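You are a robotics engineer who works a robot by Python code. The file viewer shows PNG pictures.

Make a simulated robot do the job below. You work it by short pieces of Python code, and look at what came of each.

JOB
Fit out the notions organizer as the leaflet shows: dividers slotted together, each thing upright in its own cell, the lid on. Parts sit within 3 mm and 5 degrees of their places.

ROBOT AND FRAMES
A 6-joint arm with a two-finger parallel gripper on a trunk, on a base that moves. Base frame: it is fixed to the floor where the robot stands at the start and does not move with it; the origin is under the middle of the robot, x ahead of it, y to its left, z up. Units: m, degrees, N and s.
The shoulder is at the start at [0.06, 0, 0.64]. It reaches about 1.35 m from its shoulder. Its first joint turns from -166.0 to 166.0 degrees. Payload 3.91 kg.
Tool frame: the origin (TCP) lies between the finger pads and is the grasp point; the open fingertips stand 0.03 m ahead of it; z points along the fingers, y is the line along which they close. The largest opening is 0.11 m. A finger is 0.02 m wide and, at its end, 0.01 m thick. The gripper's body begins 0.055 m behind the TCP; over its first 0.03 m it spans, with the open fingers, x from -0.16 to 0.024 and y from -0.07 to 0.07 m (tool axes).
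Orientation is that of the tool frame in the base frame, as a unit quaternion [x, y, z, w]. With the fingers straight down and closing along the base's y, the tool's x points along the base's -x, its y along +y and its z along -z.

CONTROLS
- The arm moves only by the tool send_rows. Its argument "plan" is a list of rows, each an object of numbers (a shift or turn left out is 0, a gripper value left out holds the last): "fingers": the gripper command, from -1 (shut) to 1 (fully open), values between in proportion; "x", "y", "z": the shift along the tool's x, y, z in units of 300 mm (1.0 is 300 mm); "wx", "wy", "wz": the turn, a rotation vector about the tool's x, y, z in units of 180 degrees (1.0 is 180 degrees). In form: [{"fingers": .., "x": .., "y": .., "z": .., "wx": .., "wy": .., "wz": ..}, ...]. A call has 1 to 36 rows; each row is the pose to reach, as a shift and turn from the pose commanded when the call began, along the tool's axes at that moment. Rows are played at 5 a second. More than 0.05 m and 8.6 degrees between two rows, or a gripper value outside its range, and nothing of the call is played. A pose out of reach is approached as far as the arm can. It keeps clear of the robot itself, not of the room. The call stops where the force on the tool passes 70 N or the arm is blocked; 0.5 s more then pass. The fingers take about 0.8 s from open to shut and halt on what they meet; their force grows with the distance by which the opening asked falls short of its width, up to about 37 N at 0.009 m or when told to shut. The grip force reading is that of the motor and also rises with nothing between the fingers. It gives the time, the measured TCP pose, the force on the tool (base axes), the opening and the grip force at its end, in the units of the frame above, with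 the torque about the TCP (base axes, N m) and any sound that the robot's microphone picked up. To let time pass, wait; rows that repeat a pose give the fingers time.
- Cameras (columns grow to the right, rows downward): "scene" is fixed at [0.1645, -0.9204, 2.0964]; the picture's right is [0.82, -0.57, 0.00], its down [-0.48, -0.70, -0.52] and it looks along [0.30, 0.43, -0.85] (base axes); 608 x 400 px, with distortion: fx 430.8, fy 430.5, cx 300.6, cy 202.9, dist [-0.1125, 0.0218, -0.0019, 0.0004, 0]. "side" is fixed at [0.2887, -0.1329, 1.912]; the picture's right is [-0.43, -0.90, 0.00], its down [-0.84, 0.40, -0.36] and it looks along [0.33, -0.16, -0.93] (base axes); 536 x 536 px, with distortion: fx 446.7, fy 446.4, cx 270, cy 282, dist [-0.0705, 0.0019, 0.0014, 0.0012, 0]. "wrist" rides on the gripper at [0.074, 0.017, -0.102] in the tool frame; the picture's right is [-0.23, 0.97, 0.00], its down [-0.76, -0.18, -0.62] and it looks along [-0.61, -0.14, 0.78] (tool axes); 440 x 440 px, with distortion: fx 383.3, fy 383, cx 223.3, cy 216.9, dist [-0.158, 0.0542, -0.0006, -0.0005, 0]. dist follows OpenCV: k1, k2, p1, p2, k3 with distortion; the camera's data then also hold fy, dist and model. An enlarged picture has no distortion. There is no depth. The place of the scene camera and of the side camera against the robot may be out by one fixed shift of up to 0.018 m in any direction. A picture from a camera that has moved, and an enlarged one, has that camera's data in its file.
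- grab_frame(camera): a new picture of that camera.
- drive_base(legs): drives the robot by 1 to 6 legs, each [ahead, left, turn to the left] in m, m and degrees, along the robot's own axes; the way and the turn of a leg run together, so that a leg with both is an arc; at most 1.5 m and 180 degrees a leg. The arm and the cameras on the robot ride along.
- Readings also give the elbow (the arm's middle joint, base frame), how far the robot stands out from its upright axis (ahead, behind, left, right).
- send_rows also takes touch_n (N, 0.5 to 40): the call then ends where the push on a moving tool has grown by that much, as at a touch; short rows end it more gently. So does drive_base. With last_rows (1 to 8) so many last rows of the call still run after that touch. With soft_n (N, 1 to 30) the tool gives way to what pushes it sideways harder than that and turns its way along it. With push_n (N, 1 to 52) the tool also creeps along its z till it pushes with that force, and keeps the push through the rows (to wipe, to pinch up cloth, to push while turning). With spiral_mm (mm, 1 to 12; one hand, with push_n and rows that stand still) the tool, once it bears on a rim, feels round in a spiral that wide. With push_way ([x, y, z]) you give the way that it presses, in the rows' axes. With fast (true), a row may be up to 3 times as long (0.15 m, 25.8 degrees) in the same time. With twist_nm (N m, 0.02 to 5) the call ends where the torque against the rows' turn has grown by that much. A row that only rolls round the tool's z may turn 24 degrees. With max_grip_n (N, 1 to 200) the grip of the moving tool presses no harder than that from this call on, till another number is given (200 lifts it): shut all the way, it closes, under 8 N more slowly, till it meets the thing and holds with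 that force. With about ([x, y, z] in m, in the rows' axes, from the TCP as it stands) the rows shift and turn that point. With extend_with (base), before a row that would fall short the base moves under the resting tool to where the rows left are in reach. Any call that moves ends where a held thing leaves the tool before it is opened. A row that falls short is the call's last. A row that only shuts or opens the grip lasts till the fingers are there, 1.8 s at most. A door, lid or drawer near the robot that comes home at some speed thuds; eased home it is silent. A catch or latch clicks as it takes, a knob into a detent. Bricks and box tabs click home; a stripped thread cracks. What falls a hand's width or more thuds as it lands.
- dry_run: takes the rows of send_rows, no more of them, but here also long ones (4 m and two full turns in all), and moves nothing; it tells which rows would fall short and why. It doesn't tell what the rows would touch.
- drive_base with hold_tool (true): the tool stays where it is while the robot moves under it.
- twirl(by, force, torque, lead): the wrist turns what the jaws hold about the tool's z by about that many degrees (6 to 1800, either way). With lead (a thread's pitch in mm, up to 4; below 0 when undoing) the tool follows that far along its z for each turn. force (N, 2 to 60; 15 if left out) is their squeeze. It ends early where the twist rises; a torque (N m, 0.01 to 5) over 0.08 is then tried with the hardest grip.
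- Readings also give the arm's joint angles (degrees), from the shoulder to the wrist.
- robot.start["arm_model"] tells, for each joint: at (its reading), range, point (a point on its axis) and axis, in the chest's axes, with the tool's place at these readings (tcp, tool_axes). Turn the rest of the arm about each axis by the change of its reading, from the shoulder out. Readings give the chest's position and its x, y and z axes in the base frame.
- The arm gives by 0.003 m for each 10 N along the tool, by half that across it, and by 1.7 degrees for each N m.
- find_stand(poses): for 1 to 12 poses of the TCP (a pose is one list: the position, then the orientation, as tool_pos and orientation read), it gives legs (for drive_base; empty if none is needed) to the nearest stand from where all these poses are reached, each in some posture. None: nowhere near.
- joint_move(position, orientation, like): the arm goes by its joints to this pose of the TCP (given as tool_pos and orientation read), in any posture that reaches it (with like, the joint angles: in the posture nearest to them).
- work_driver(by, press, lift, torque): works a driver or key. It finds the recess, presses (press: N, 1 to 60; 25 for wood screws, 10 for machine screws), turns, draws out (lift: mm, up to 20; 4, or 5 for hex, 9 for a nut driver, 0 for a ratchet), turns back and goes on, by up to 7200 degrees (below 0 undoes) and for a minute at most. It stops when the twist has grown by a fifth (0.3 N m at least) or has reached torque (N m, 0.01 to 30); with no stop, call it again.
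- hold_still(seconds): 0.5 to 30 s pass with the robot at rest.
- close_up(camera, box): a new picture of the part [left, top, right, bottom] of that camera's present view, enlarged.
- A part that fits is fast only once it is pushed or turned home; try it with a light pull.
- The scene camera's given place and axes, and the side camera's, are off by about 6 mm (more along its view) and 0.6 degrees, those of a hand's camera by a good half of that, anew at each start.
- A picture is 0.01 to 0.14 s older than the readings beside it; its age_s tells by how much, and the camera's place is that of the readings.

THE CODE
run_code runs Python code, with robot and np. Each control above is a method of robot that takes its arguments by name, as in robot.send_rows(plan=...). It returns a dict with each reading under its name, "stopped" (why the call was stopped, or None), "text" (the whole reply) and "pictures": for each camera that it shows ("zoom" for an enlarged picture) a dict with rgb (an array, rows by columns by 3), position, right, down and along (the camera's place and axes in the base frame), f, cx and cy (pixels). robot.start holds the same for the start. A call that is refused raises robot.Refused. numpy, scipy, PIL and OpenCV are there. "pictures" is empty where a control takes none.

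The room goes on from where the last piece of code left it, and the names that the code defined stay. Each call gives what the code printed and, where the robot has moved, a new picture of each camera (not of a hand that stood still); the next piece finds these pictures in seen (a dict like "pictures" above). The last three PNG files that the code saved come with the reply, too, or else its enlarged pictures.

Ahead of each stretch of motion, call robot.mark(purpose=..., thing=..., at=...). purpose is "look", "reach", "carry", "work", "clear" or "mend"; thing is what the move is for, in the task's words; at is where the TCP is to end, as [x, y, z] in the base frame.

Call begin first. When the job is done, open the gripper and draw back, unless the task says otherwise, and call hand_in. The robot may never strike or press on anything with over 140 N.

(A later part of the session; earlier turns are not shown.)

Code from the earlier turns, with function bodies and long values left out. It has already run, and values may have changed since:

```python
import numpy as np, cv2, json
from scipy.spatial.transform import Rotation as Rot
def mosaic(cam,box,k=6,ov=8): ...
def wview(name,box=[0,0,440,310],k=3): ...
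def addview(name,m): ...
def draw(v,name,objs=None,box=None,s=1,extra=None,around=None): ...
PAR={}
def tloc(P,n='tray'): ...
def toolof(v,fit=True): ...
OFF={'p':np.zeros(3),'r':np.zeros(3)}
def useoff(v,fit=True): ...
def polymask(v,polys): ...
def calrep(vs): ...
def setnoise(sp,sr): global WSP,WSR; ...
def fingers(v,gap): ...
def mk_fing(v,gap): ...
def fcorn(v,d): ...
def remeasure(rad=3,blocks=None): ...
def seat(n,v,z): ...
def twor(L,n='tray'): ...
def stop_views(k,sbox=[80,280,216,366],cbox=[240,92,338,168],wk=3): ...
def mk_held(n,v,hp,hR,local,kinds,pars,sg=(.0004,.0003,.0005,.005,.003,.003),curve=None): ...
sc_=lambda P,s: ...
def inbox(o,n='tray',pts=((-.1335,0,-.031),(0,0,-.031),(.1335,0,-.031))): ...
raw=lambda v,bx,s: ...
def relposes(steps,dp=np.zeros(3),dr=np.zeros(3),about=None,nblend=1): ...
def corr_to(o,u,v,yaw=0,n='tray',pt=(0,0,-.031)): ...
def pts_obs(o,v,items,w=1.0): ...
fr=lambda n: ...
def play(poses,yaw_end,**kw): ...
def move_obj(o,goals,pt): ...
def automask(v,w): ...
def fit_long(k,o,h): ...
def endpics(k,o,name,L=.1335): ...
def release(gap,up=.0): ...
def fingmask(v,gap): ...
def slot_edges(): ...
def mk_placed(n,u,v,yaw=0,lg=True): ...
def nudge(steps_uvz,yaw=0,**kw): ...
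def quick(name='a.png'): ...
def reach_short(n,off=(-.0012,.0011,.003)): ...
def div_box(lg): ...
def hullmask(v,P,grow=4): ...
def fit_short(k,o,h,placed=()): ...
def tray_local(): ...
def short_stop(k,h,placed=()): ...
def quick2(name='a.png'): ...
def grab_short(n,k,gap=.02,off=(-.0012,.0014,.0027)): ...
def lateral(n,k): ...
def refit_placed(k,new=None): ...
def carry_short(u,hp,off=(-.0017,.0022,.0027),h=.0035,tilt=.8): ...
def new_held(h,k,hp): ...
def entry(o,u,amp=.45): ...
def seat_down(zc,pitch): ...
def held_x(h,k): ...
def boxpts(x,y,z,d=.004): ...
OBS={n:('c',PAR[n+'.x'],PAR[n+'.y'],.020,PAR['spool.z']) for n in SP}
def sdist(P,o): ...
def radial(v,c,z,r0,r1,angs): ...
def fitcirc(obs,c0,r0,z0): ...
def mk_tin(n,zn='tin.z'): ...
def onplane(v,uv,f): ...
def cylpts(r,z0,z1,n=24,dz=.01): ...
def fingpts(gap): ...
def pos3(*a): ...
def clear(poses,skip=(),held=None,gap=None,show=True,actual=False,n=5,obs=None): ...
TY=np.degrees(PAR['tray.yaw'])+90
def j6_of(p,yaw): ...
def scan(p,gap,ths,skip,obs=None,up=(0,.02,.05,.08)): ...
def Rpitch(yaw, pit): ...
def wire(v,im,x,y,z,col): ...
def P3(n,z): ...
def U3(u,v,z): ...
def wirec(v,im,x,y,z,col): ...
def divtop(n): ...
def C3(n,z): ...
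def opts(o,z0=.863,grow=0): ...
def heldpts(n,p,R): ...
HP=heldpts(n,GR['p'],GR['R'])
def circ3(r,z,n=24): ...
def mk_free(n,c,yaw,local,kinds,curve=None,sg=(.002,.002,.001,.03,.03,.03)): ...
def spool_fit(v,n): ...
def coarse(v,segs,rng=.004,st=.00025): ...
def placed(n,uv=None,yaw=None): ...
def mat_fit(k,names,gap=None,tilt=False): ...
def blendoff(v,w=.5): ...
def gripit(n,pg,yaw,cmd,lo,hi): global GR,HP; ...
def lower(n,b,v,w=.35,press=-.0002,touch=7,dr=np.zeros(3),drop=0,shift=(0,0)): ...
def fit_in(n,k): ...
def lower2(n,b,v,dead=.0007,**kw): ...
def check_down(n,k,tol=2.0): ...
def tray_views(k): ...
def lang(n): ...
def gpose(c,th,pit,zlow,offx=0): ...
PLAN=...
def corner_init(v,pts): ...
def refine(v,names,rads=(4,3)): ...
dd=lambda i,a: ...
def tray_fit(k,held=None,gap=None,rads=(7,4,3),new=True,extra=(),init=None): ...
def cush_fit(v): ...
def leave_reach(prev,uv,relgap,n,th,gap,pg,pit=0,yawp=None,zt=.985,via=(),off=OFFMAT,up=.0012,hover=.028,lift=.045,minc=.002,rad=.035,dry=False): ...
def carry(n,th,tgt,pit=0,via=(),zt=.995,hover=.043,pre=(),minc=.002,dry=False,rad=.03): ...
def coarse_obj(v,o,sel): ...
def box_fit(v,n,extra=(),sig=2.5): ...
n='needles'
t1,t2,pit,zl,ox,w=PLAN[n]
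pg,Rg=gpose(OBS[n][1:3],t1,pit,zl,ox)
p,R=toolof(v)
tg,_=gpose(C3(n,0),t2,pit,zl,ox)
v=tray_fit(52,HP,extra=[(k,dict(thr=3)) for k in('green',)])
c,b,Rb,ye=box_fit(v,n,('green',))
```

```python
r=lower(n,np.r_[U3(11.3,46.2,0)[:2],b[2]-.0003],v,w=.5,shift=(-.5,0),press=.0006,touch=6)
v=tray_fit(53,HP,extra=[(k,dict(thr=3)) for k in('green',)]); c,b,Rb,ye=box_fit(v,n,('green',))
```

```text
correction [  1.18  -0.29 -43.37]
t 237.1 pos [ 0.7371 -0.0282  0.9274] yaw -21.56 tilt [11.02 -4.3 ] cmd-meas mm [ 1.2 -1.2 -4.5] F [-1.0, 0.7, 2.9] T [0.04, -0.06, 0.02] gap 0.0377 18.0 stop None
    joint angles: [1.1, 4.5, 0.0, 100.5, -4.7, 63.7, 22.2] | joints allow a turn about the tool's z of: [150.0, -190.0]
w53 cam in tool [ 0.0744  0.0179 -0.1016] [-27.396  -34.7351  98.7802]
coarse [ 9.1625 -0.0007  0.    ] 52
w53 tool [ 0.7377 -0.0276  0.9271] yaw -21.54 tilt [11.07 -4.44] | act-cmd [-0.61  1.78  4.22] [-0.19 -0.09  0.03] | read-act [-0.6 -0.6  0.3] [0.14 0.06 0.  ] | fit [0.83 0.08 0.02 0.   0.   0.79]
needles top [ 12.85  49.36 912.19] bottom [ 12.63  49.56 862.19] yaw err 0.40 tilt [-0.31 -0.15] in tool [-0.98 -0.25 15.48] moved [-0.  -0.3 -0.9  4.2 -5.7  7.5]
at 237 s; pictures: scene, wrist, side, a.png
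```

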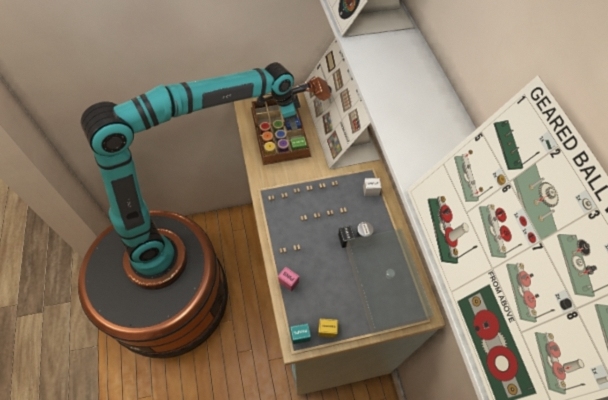

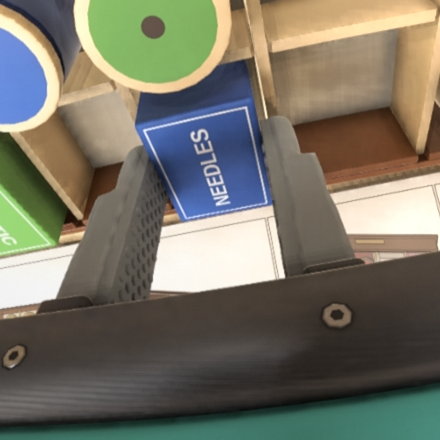

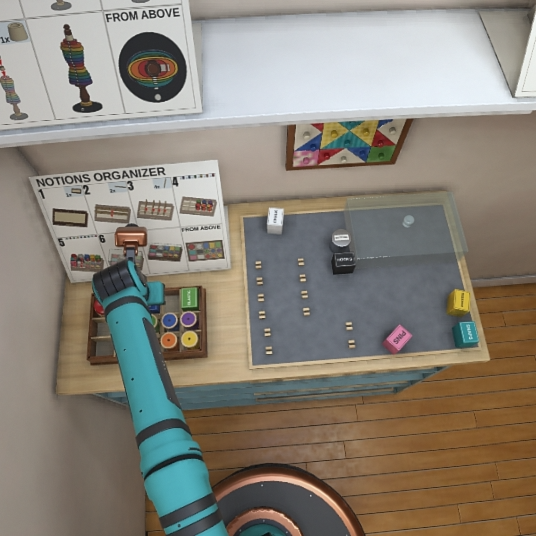

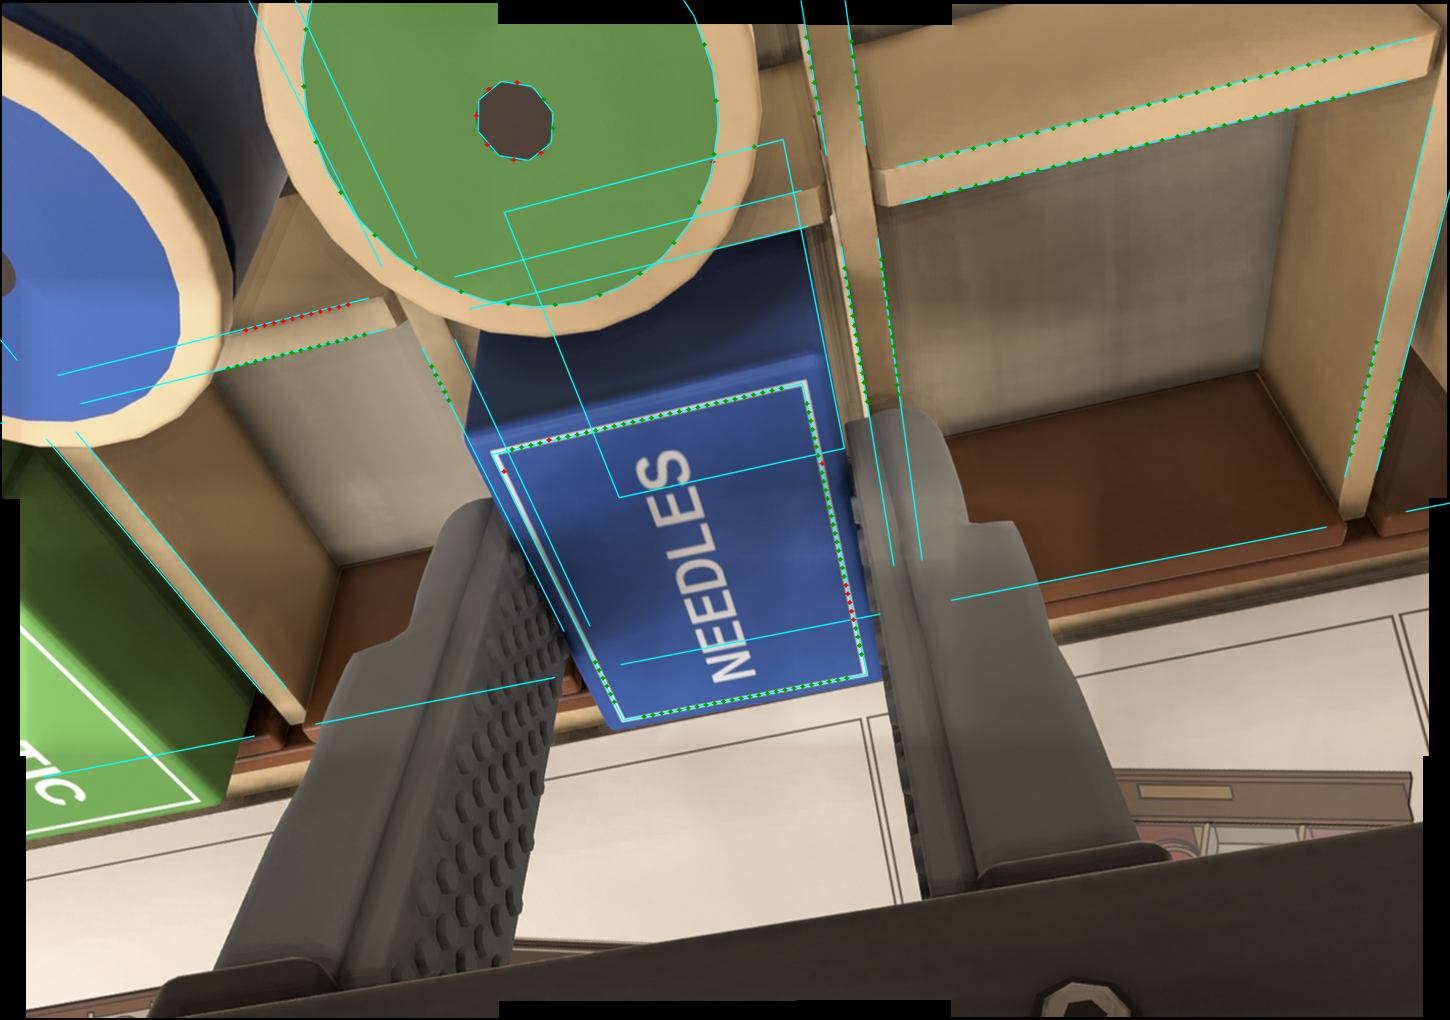

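```python
n='beeswax'; t1,t2,pit,zl,ox,w=PLAN[n]; pg,Rg=gpose(OBS[n][1:3],t1,pit,zl,ox)
r=leave_reach('needles',(12.7,48.9),.045,n,t1,.052,pg,pit,yawp=90,up=.0008,minc=.008,hover=.022,off=(np.array([-.0003,.0010,.0034]),np.radians([-.1,-.22,.18])))
v=mat_fit(54,['beeswax'])
p,R=toolof(v); print('err',(p-pg)*1e3,np.degrees(Rot.from_matrix(R@Rg.T).as_rotvec()))
tray_views(54); fit_in('needles',54); draw('s54','b.png',objs=['needles'])
```

```text
22
clearance mm: [('beeswax', 16.5, 21), ('blue', 28.9, 0), ('leaflet', 29.4, 0), ('green', 31.4, 0), ('elastic', 32.9, 2)]
t 237.8 pos [ 0.7373 -0.0277  0.9265] yaw -21.67 tilt [11.1  -4.44] cmd-meas mm [ 1.  -1.7 -2.8] F [0.8, 0.1, 0.0] T [-0.02, -0.02, 0.01] gap 0.0451 0.1 stop None
    joint angles: [1.0, 4.5, 0.0, 100.5, -4.8, 63.7, 22.4] | joints allow a turn about the tool's z of: [150.0, -190.0]
t 243.7 pos [ 0.4083 -0.708   0.9536] yaw -38.16 tilt [ 6.28 -4.59] cmd-meas mm [ 1.8 -1.7 -3.1] F [0.6, -0.1, -0.3] T [0.01, 0.01, 0.01] gap 0.0519 0.0 stop None
    joint angles: [64.8, 16.5, 0.0, 82.0, 3.8, 74.5, -27.3] | joints allow a turn about the tool's z of: [200.0, -140.0]
w54 cam in tool [ 0.0723  0.0184 -0.1017] [-27.2244 -34.651   98.8249]
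coarse [10.     -0.0005 -0.0005] 40
w54 tool [ 0.4097 -0.7075  0.9539] yaw -38.18 tilt [ 6.15 -4.66] | act-cmd [-0.35  2.19  3.44] [ 0.15 -0.08  0.31] | read-act [-1.4 -0.5 -0.3] [ 0.07 -0.13  0.04] | fit [-0.21  0.71  0.5   0.    0.    0.59]
err [-0.05    1.1879 22.039 ] [0.2701 0.1244 0.1262]
needles at [12.74 48.76] off [0.74 0.76] z 912.68 yaw 89.84
at 244 s; pictures: scene, wrist, side, a.png, b.png
```

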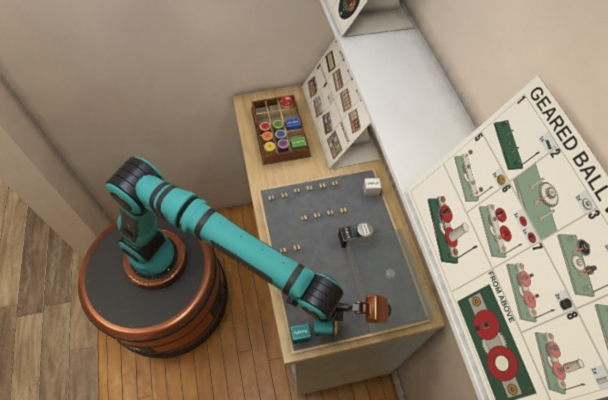

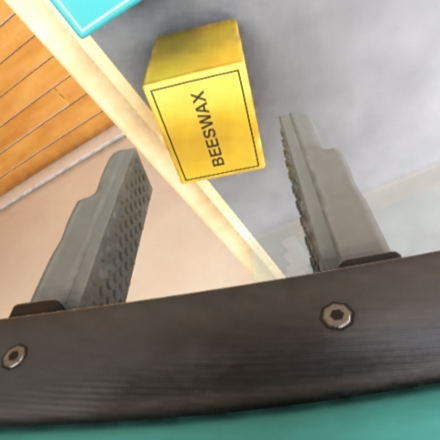

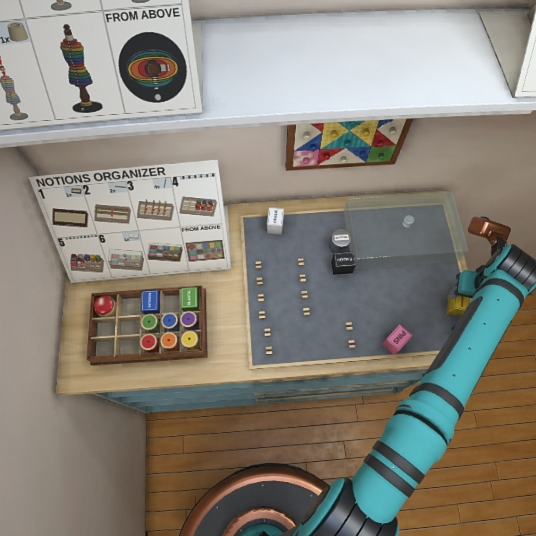

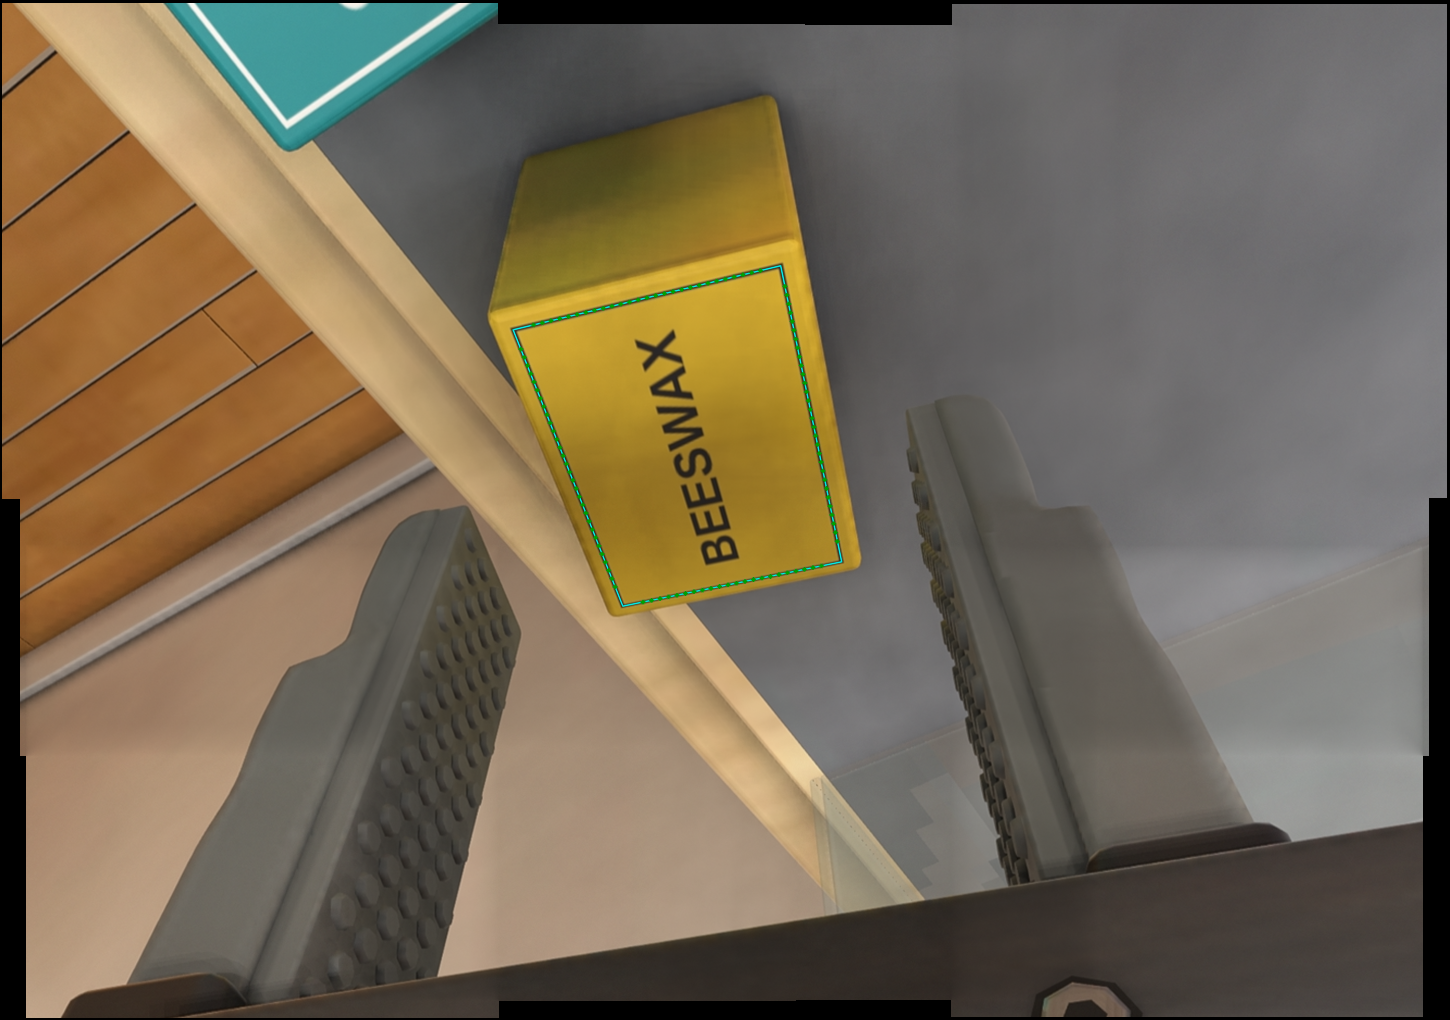

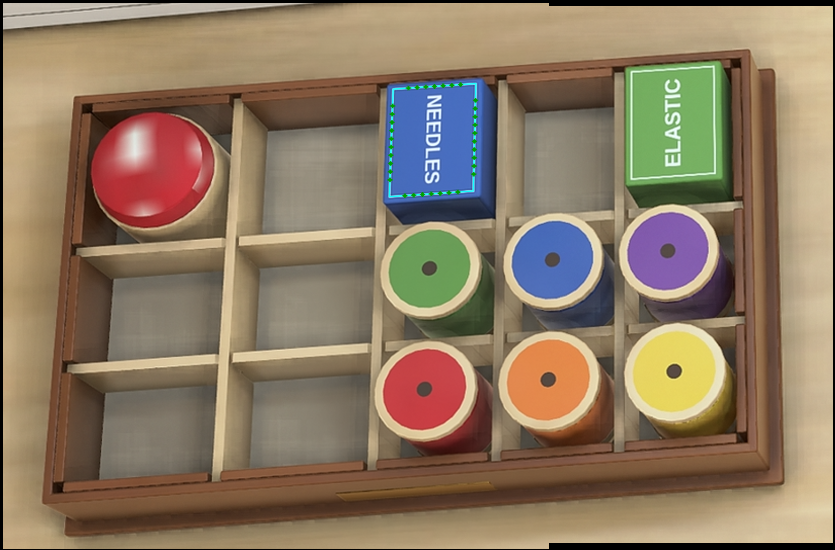

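```python
blendoff(v,.6); OFF['p'][2]=.0038
gripit(n,pg,TY+t1,.033,.0355,.040)
tg,_=gpose(C3(n,0),t2,pit,zl,ox)
r=carry(n,t2,tg,pit,zt=1.0,minc=.005)
v=tray_fit(55,HP,extra=[(k,dict(thr=1.5,sig=2.2)) for k in('needles','elastic')]+[('blue',dict(thr=3))]); c,b,Rb,ye=box_fit(v,n,('blue','needles','elastic'))
addview('c55',mosaic('scene',[265,100,325,155],6)); draw('c55','b.png',objs=[n+'@'+v,'elastic'],box=[180,30,460,290],s=4)
```

```text
clearance mm: [('snaps', 36.5, 2), ('lid', 100.7, 2), ('pins', 118.0, 2)]
t 244.8 pos [ 0.4087 -0.7077  0.932 ] yaw -38.28 tilt [ 6.41 -5.25] cmd-meas mm [ 1.4 -2.7 -3.9] F [0.2, 0.7, -0.2] T [-0.01, 0.01, 0.02] gap 0.0519 0.0 stop None
    joint angles: [64.7, 16.5, 0.0, 84.3, 3.7, 71.6, -27.4] | joints allow a turn about the tool's z of: [200.0, -140.0]
t 245.4 pos [ 0.4083 -0.7076  0.9316] yaw -38.28 tilt [ 6.41 -5.25] cmd-meas mm [ 1.8 -2.8 -3.5] F [0.8, -0.2, 0.8] T [-0.03, -0.04, 0.0] gap 0.0377 18.1 stop None
    mean force: [0.36, -0.13, 0.49] | joint angles: [64.8, 16.5, 0.0, 84.4, 3.7, 71.6, -27.5] | joints allow a turn about the tool's z of: [200.0, -140.0]
21
clearance mm: [('tray', 7.4, 20), ('needles', 8.8, 20), ('blue', 9.7, 20), ('elastic', 10.2, 20), ('purple', 15.0, 17)]
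t 250.7 pos [ 0.7186 -0.0717  0.9739] yaw -21.40 tilt [ 7.52 -2.7 ] cmd-meas mm [ 2.2 -2.5 -2.5] F [0.0, -0.5, -0.1] T [-0.02, 0.0, 0.01] gap 0.0376 18.0 stop None
    joint angles: [5.6, 3.6, 0.0, 96.2, -2.1, 72.2, 16.3] | joints allow a turn about the tool's z of: [150.0, -180.0]
w55 cam in tool [ 0.0729  0.0173 -0.1035] [-27.3956 -34.587   98.7712]
coarse [ 8.2825 -0.0012 -0.003 ] 28
w55 tool [ 0.7206 -0.0691  0.9753] yaw -21.33 tilt [ 7.53 -2.73] | act-cmd [-0.21  5.11  3.93] [ 0.04 -0.2   0.29] | read-act [-2.  -2.6 -1.4] [ 0.04  0.01 -0.06] | fit [ 1.29  2.82 -0.25  0.    0.    0.6 ]
beeswax top [ 57.66  48.27 955.68] bottom [ 57.29  48.6  905.69] yaw err 0.18 tilt [-0.51 -0.25] in tool [-1.   -0.23 19.96] moved [ 0.9 -0.6 -0.5  2.1 -7.4 -1.1]
at 251 s; pictures: scene, wrist, side, a.png, b.png
```

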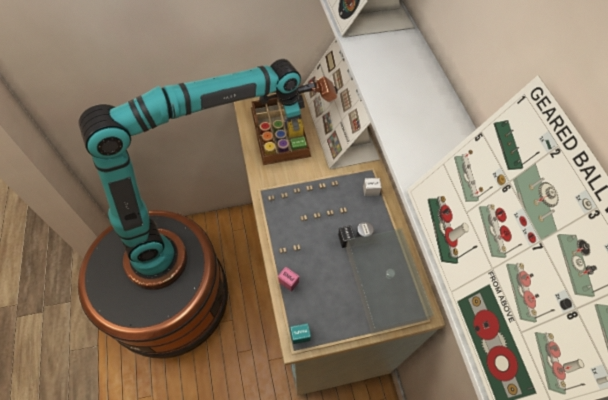

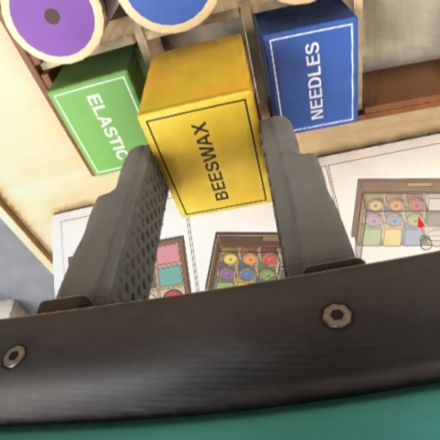

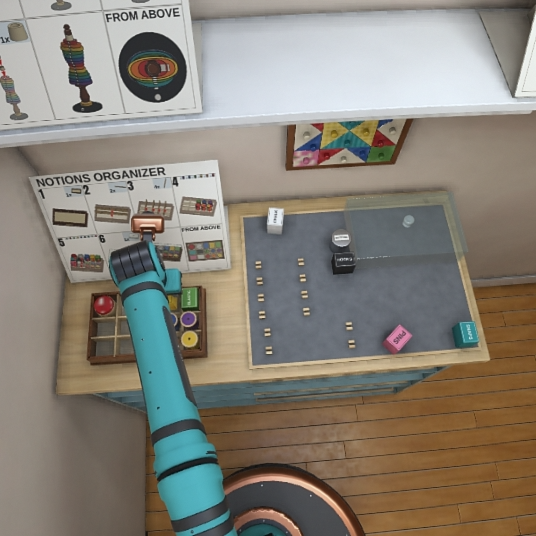

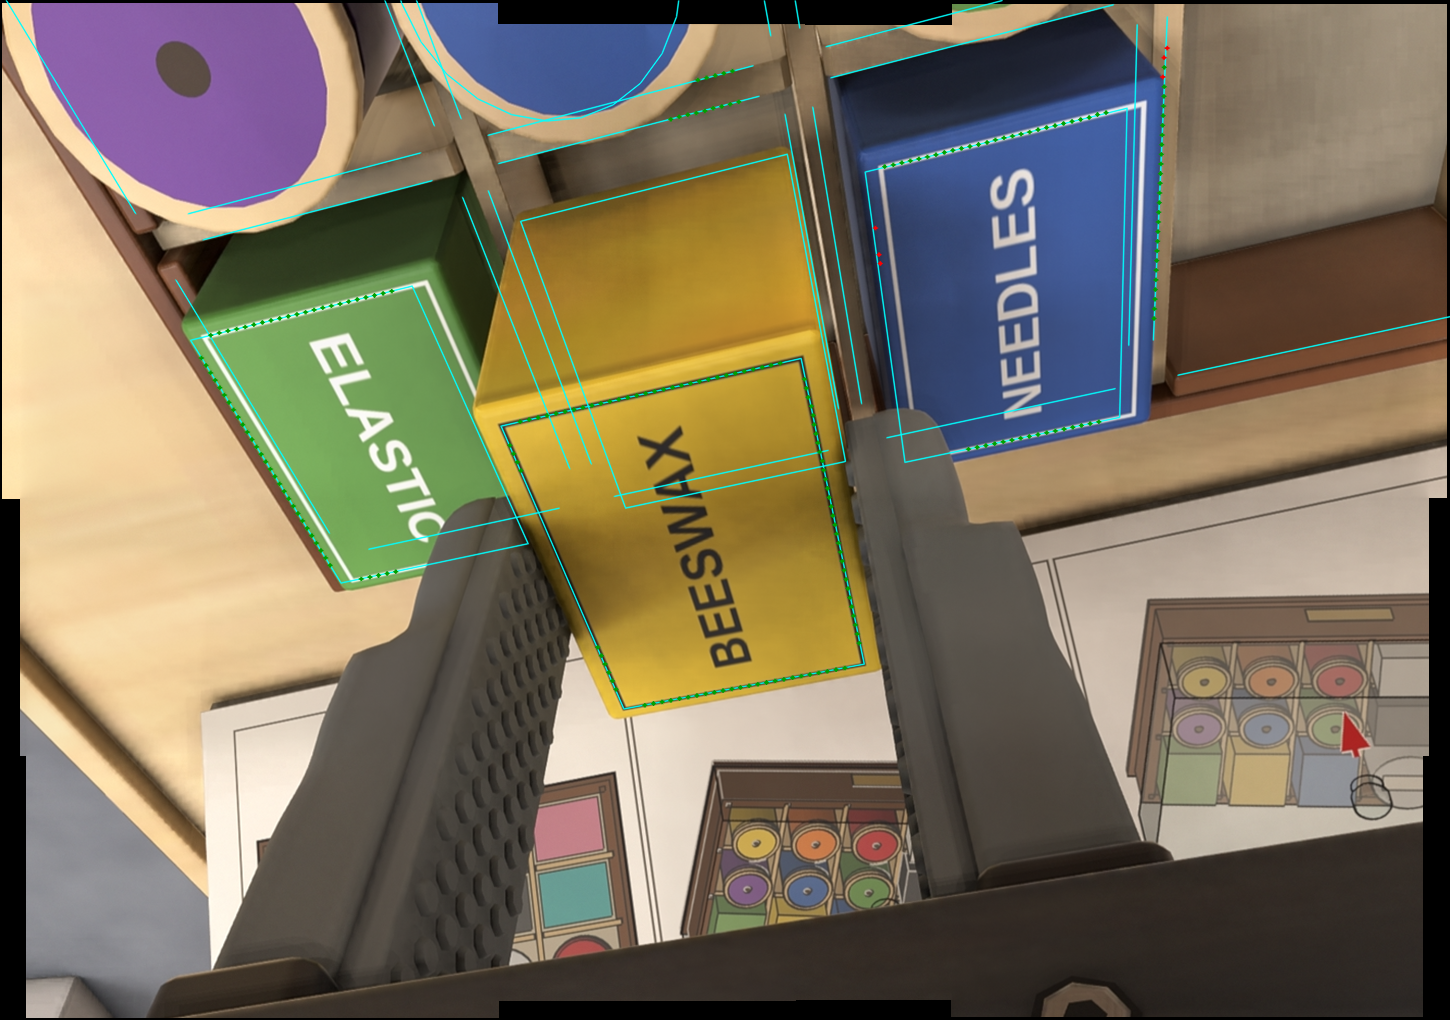

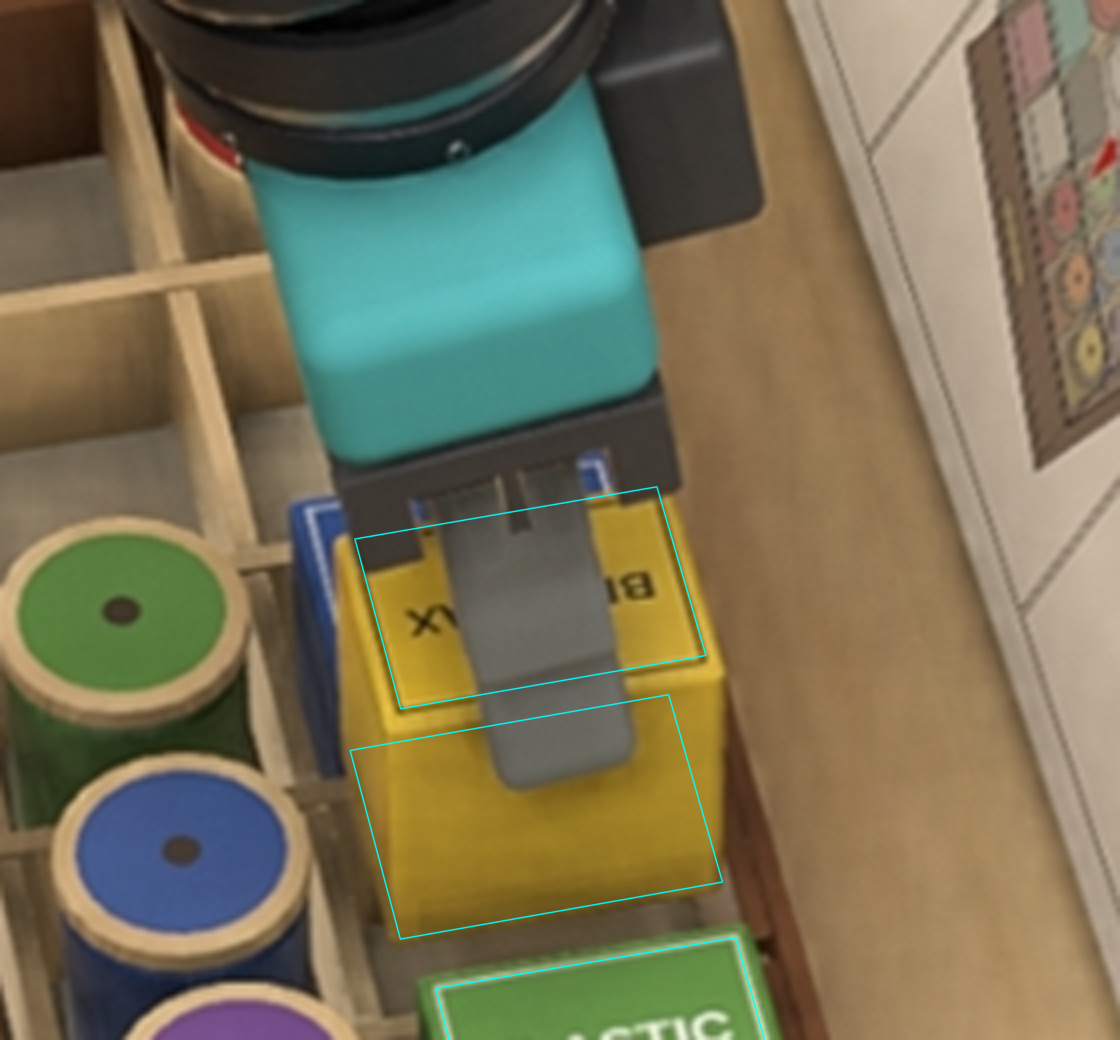

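```python
def cinit(v,pts):
    corner_init(v,pts); return [PAR[v+'_%d'%j]*1e3 for j in range(3)]
ini=cinit(v,[('needles',(881,167)),('needles',(1143,104)),('needles',(1134,414)),('elastic',(205,337)),('elastic',(427,284)),('elastic',(352,581))])
v=tray_fit(55,HP,new=False,init=ini,rads=(5,4),extra=[(k,dict(thr=1.5,sig=2.2)) for k in('needles','elastic')]+[(k,dict(thr=3)) for k in('blue','purple')]); c,b,Rb,ye=box_fit(v,n,('blue','needles','elastic','purple'))
draw('c55','b.png',objs=[n+'@'+v,'elastic'],box=[180,30,460,290],s=4)
p,R=toolof(v); F=p+fingpts(.038)@R.T; print('lowest finger',F[:,2].min(), tloc(p[None])*1e3)
```

```text
[ 0.0004  0.0009 -0.0002 -0.0003] [-0.   0.6  0.3 -0.1 -0.3  0.  -0.2  0.2 -0.1 -0.6  0.4 -0.2  0.2  0.5 -0.1 -0.1]
w55 tool [ 0.7198 -0.0711  0.9752] yaw -21.37 tilt [ 7.53 -2.74] | act-cmd [-1.    3.17  3.83] [ 0.04 -0.2   0.25] | read-act [-1.2 -0.6 -1.3] [ 0.04  0.01 -0.03] | fit [ 0.53  0.92 -0.35  0.    0.    0.  ]
beeswax top [ 59.75  48.24 955.58] bottom [ 59.38  48.58 905.59] yaw err 0.15 tilt [-0.51 -0.25] in tool [-1.   -0.23 19.96] moved [ 0.9 -0.6 -0.5  2.1 -7.4 -1.1]
lowest finger 0.9489221492375653 [[ 59.5995  44.46   975.2047]]
at 251 s; pictures: a.png, b.png
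```

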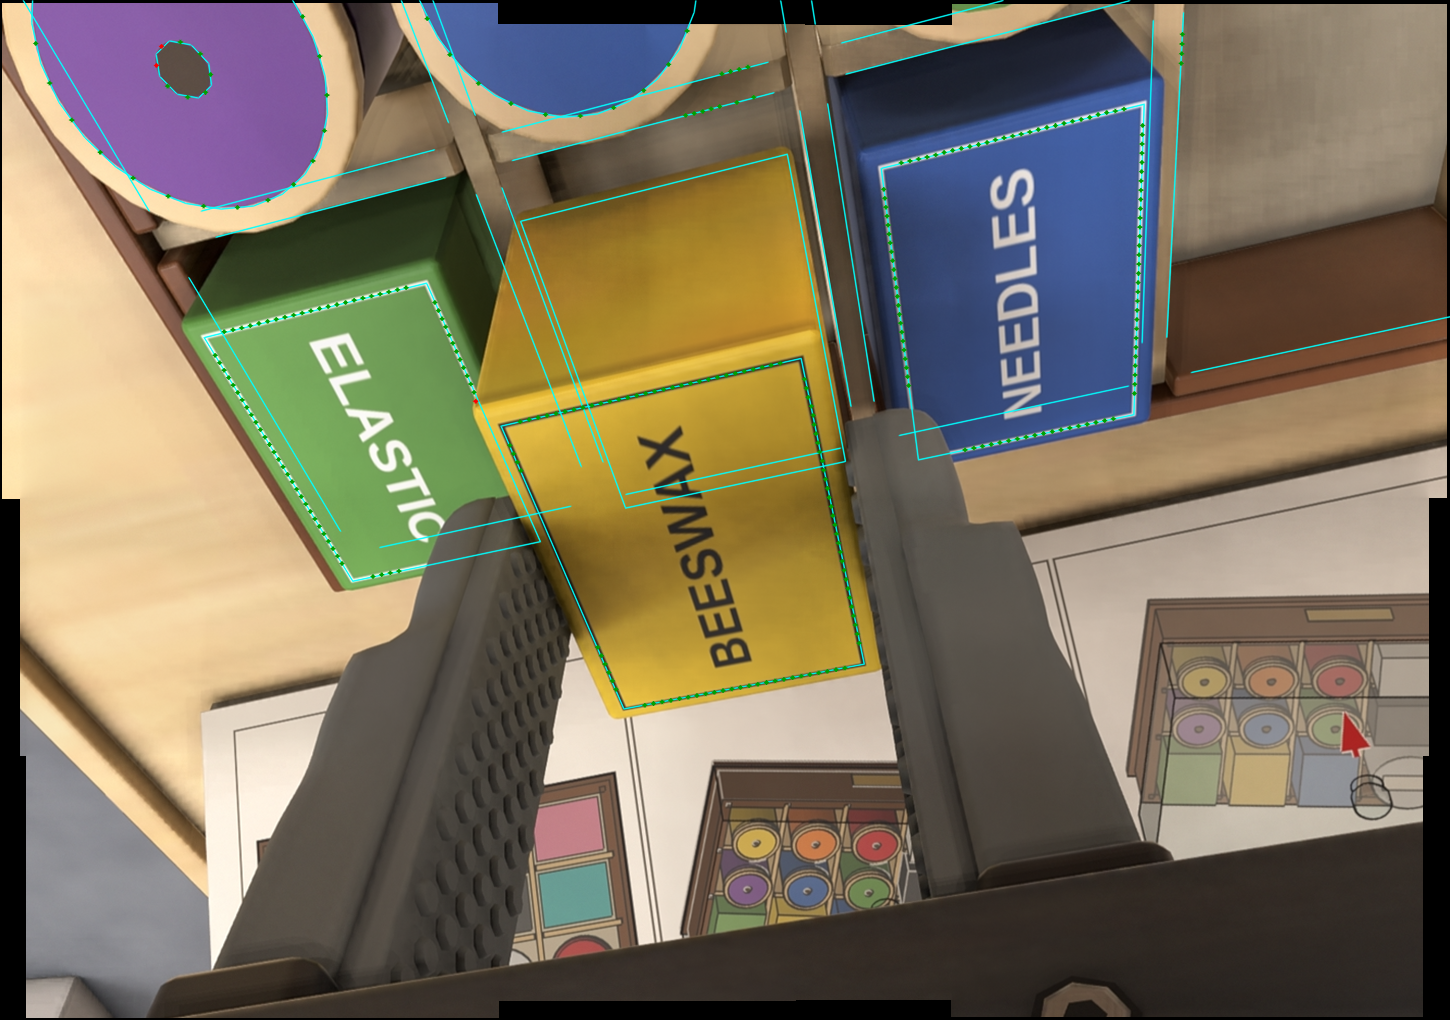

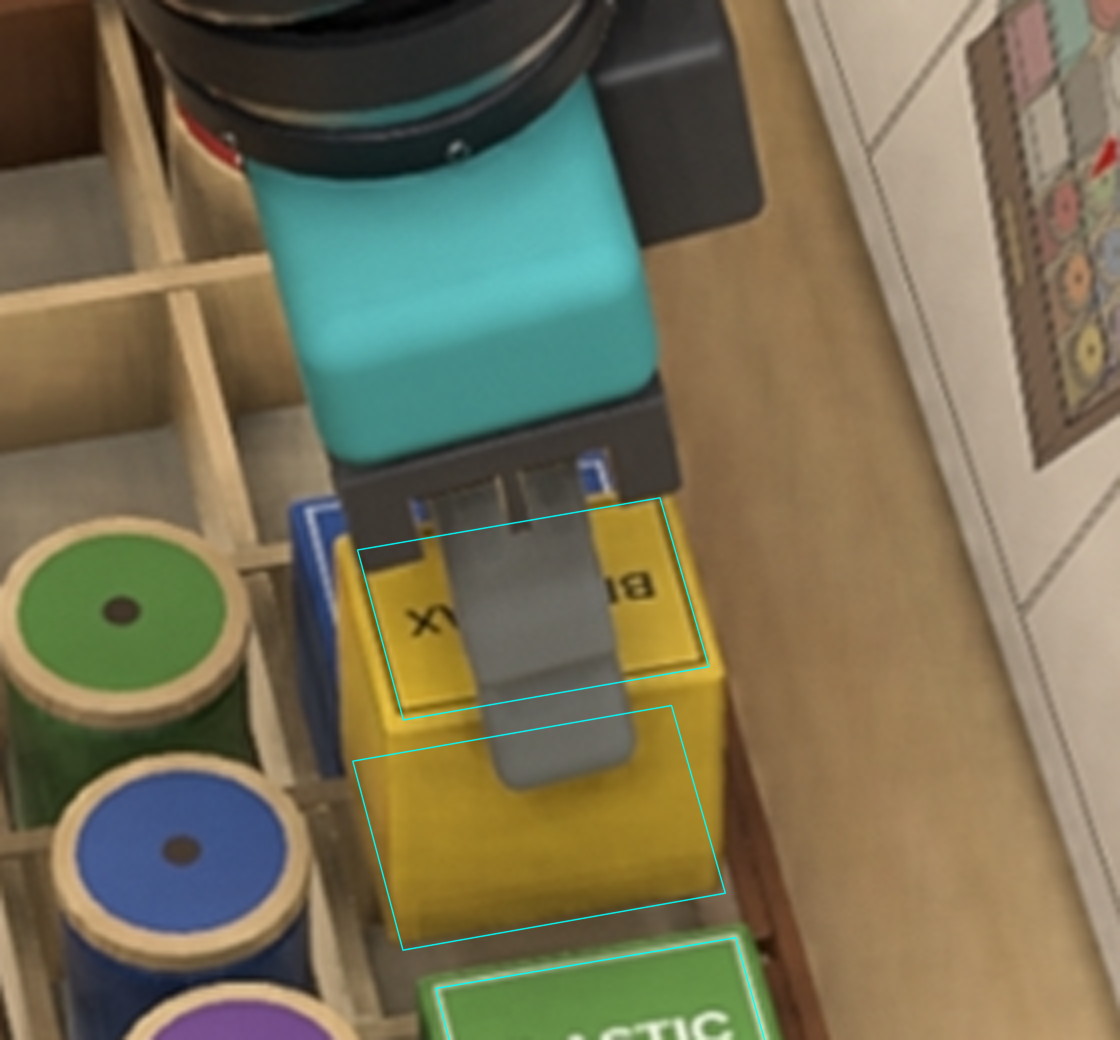

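```python
bb=np.r_[U3(59.6,47.8,0)[:2],PAR['T.zf']+.0350]
r=lower(n,bb,v,w=.5,shift=(-.5,-.3),press=0,touch=5)
m=wview('w56'); addview('w56',m)
v=tray_fit(56,HP,new=False,init=(0,0,0),rads=(14,7,4),extra=[(k,dict(thr=1.5,sig=2.5)) for k in('needles','elastic')]+[(k,dict(thr=3)) for k in('blue','purple')]); c,b,Rb,ye=box_fit(v,n,('blue','needles','elastic','purple'))
p,R=toolof(v); F=p+fingpts(.038)@R.T; print('lowest finger',F[:,2].min(), tloc(p[None])*1e3)
addview('c56',mosaic('scene',[265,100,325,155],6)); draw('c56','b.png',objs=[n+'@'+v],box=[180,60,460,320],s=4)
```

```text
correction [ -0.35   0.46 -35.  ]
t 253.2 pos [ 0.7178 -0.072   0.9398] yaw -21.40 tilt [ 7.52 -2.7 ] cmd-meas mm [ 2.6 -1.8 -3.4] F [-0.5, -0.1, -0.6] T [0.02, 0.02, -0.01] gap 0.0376 18.1 stop None
    joint angles: [5.6, 4.0, 0.0, 99.5, -2.1, 68.5, 16.4] | joints allow a turn about the tool's z of: [150.0, -190.0]
w56 cam in tool [ 0.0723  0.0175 -0.102 ] [-27.4136 -34.5837  98.7352]
w56 tool [ 0.7191 -0.0714  0.9397] yaw -21.36 tilt [ 7.54 -2.74] | act-cmd [-1.38  2.35  3.35] [ 0.03 -0.21  0.26] | read-act [-1.3 -0.6  0.1] [ 0.05  0.02 -0.03] | fit [-0.23  0.98 -0.35  0.    0.   -0.5 ]
beeswax top [ 60.39  47.87 919.88] bottom [ 60.05  48.4  869.89] yaw err 0.16 tilt [-0.71 -0.14] in tool [-1.15 -0.27 20.2 ] moved [  1.   -0.7  -0.7   0.2 -10.7  -1. ]
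lowest finger 0.9134449150558677 [[ 60.1957  43.9051 939.7259]]
at 253 s; pictures: scene, wrist, side, a.png, b.png
```

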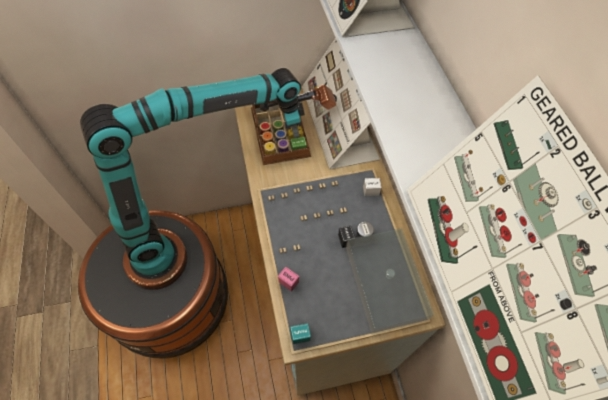

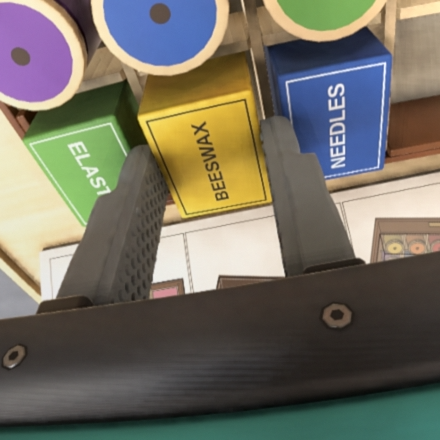

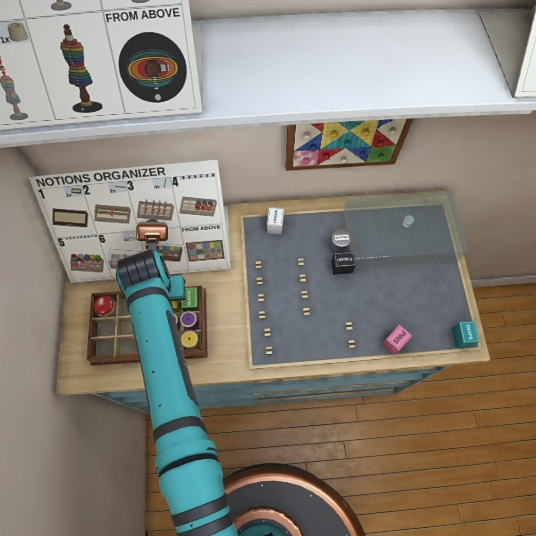

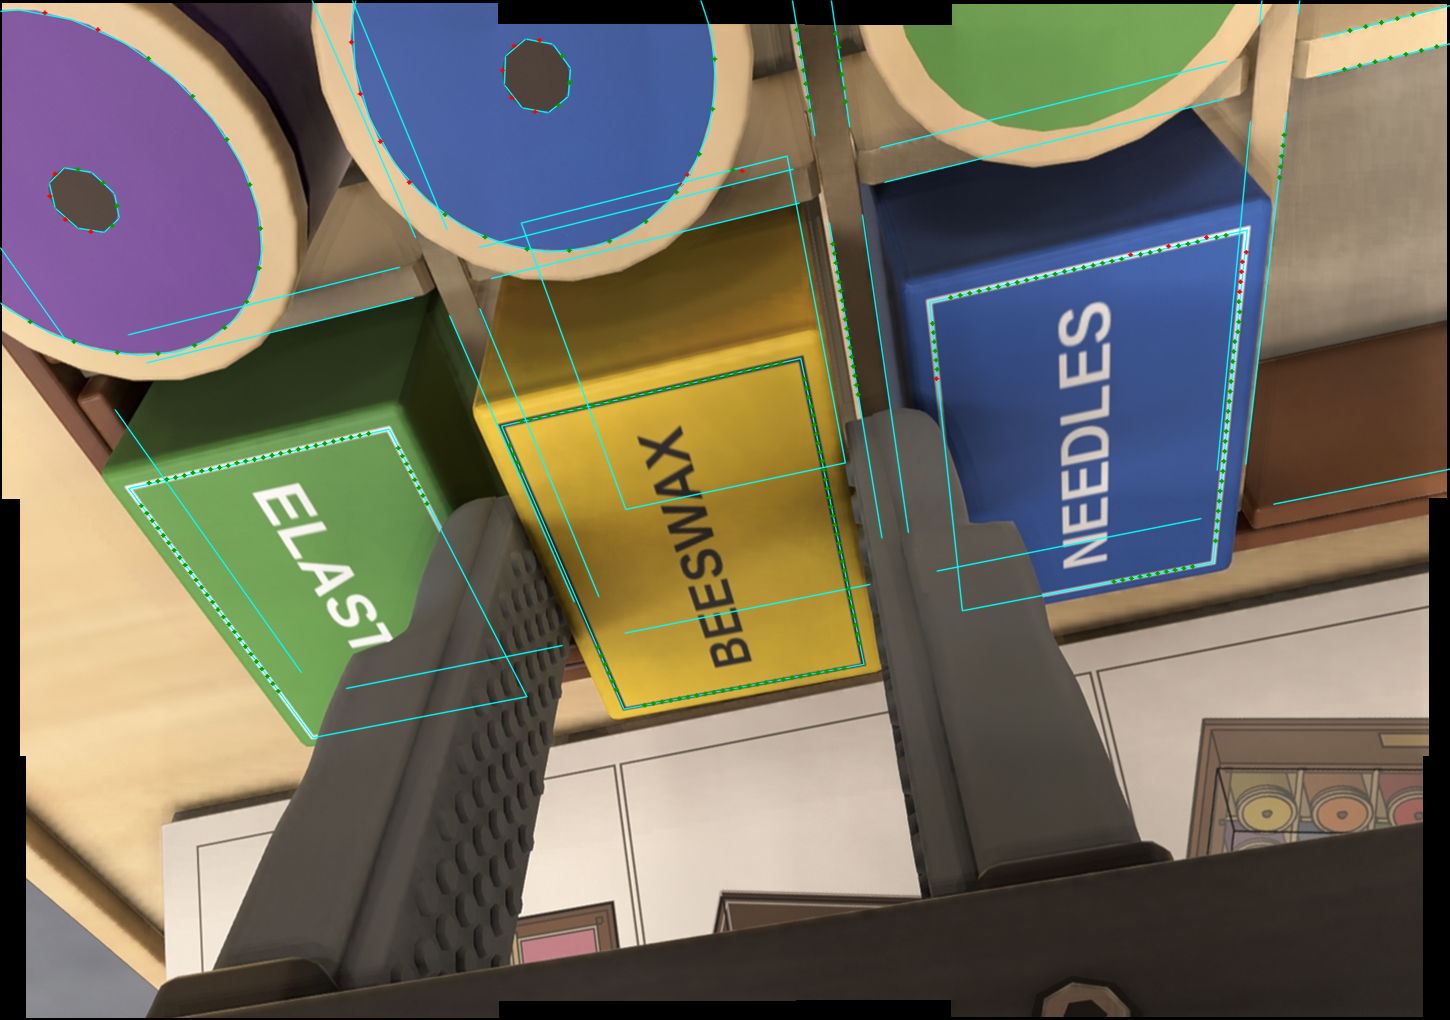

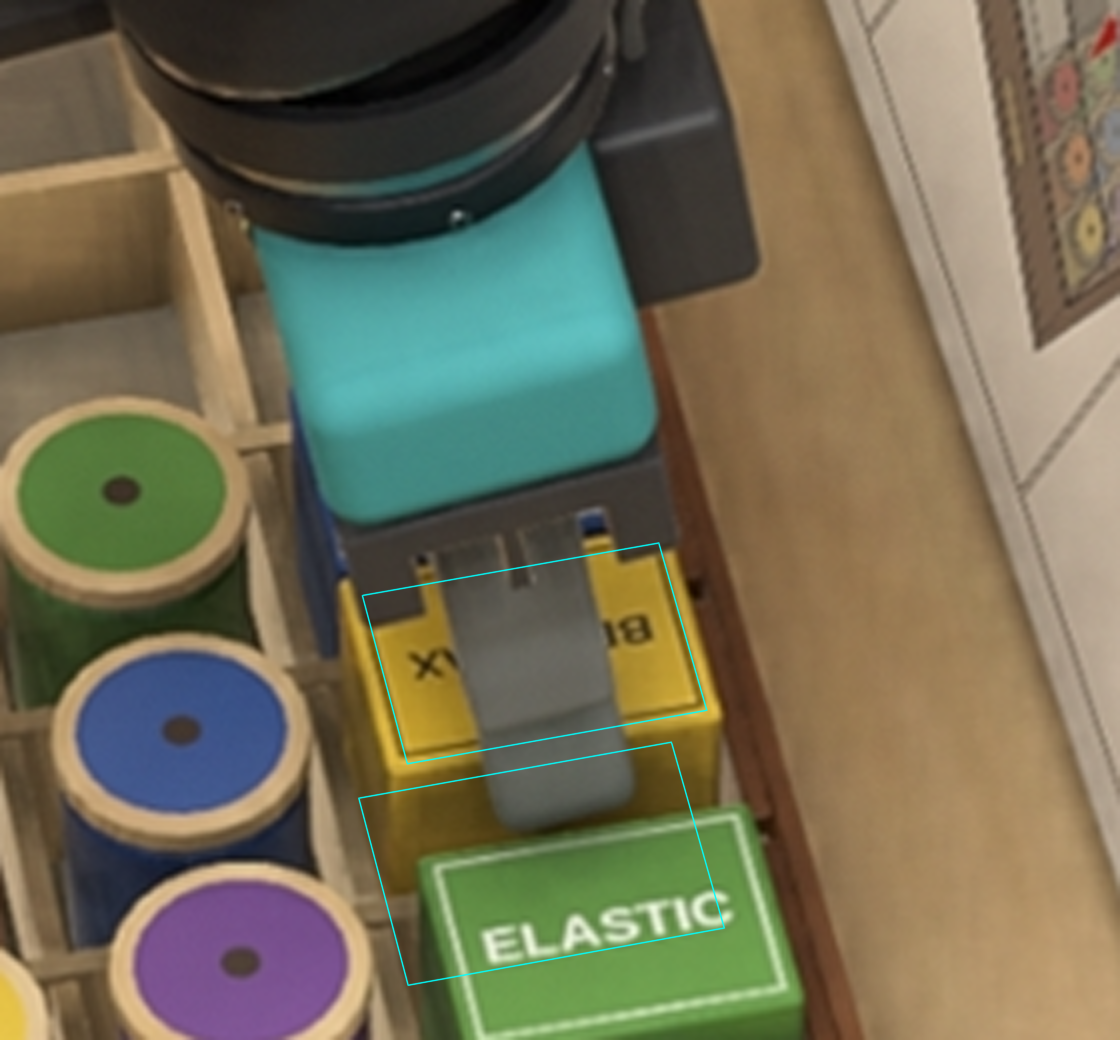

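```python
n='tin'; t1,t2,pit,zl,ox,w=PLAN[n]; pg,Rg=gpose(OBS[n][1:3],t1,pit,zl,ox)
r=leave_reach('beeswax',(60,47.3),.043,n,t1,.0545,pg,pit,yawp=90,up=0.0002,minc=.0004,hover=.026,lift=.035,via=[(U3(230,45,.98),TY-30,.05)])
v=mat_fit(57,['tin','hooks'])
p,R=toolof(v); print('err',(p-pg)*1e3,np.degrees(Rot.from_matrix(R@Rg.T).as_rotvec()))
tray_views(57)
for k in('beeswax','needles','elastic'): fit_in(k,57)
draw('s57','b.png',objs=['needles','beeswax','elastic'])
```

```text
15
clearance mm: [('tin', 12.1, 14), ('hooks', 14.5, 14), ('elastic', 14.5, 0), ('needles', 14.6, 0), ('lid', 18.5, 14)]
t 253.8 pos [ 0.7185 -0.0714  0.9404] yaw -21.40 tilt [ 7.52 -2.7 ] cmd-meas mm [ 1.9 -2.4 -3.8] F [0.2, 0.3, 0.8] T [-0.02, -0.02, 0.0] gap 0.0428 0.1 stop None
    joint angles: [5.6, 4.0, 0.0, 99.4, -2.1, 68.7, 16.5] | joints allow a turn about the tool's z of: [150.0, -190.0]
t 258.1 pos [ 0.6862 -0.5281  0.9521] yaw -111.19 tilt [-0.03 -0.16] cmd-meas mm [ 1.3 -0.2 -3.6] F [0.1, -0.6, 0.2] T [0.01, 0.0, 0.02] gap 0.0539 0.1 stop None
    joint angles: [40.1, 22.0, 0.0, 73.9, -0.1, 83.8, 71.1] | joints allow a turn about the tool's z of: [100.0, -240.0]
w57 cam in tool [ 0.075   0.0183 -0.1019] [-27.4102 -34.6212  98.7184]
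coarse [9.2137 0.0008 0.    ] 63
w57 tool [ 0.6869 -0.527   0.9525] yaw -110.97 tilt [-0.1  -0.19] | act-cmd [-0.62  1.31  4.04] [-0.24 -0.08  0.54] | read-act [-0.7 -1.1 -0.4] [ 0.03 -0.08 -0.22] | fit [-0.73  0.54  0.45  0.    0.    2.63]
err [ 0.3784 -0.0854 26.6353] [-0.1878  0.1049  0.3406]
beeswax at [60.02 47.06] off [ 0.02 -0.94] z 912.65 yaw 90.05
needles at [12.73 48.77] off [0.73 0.77] z 912.65 yaw 89.84
elastic at [108.52  48.99] off [0.52 0.99] z 912.68 yaw 89.89
at 258 s; pictures: scene, wrist, side, a.png, b.png
```

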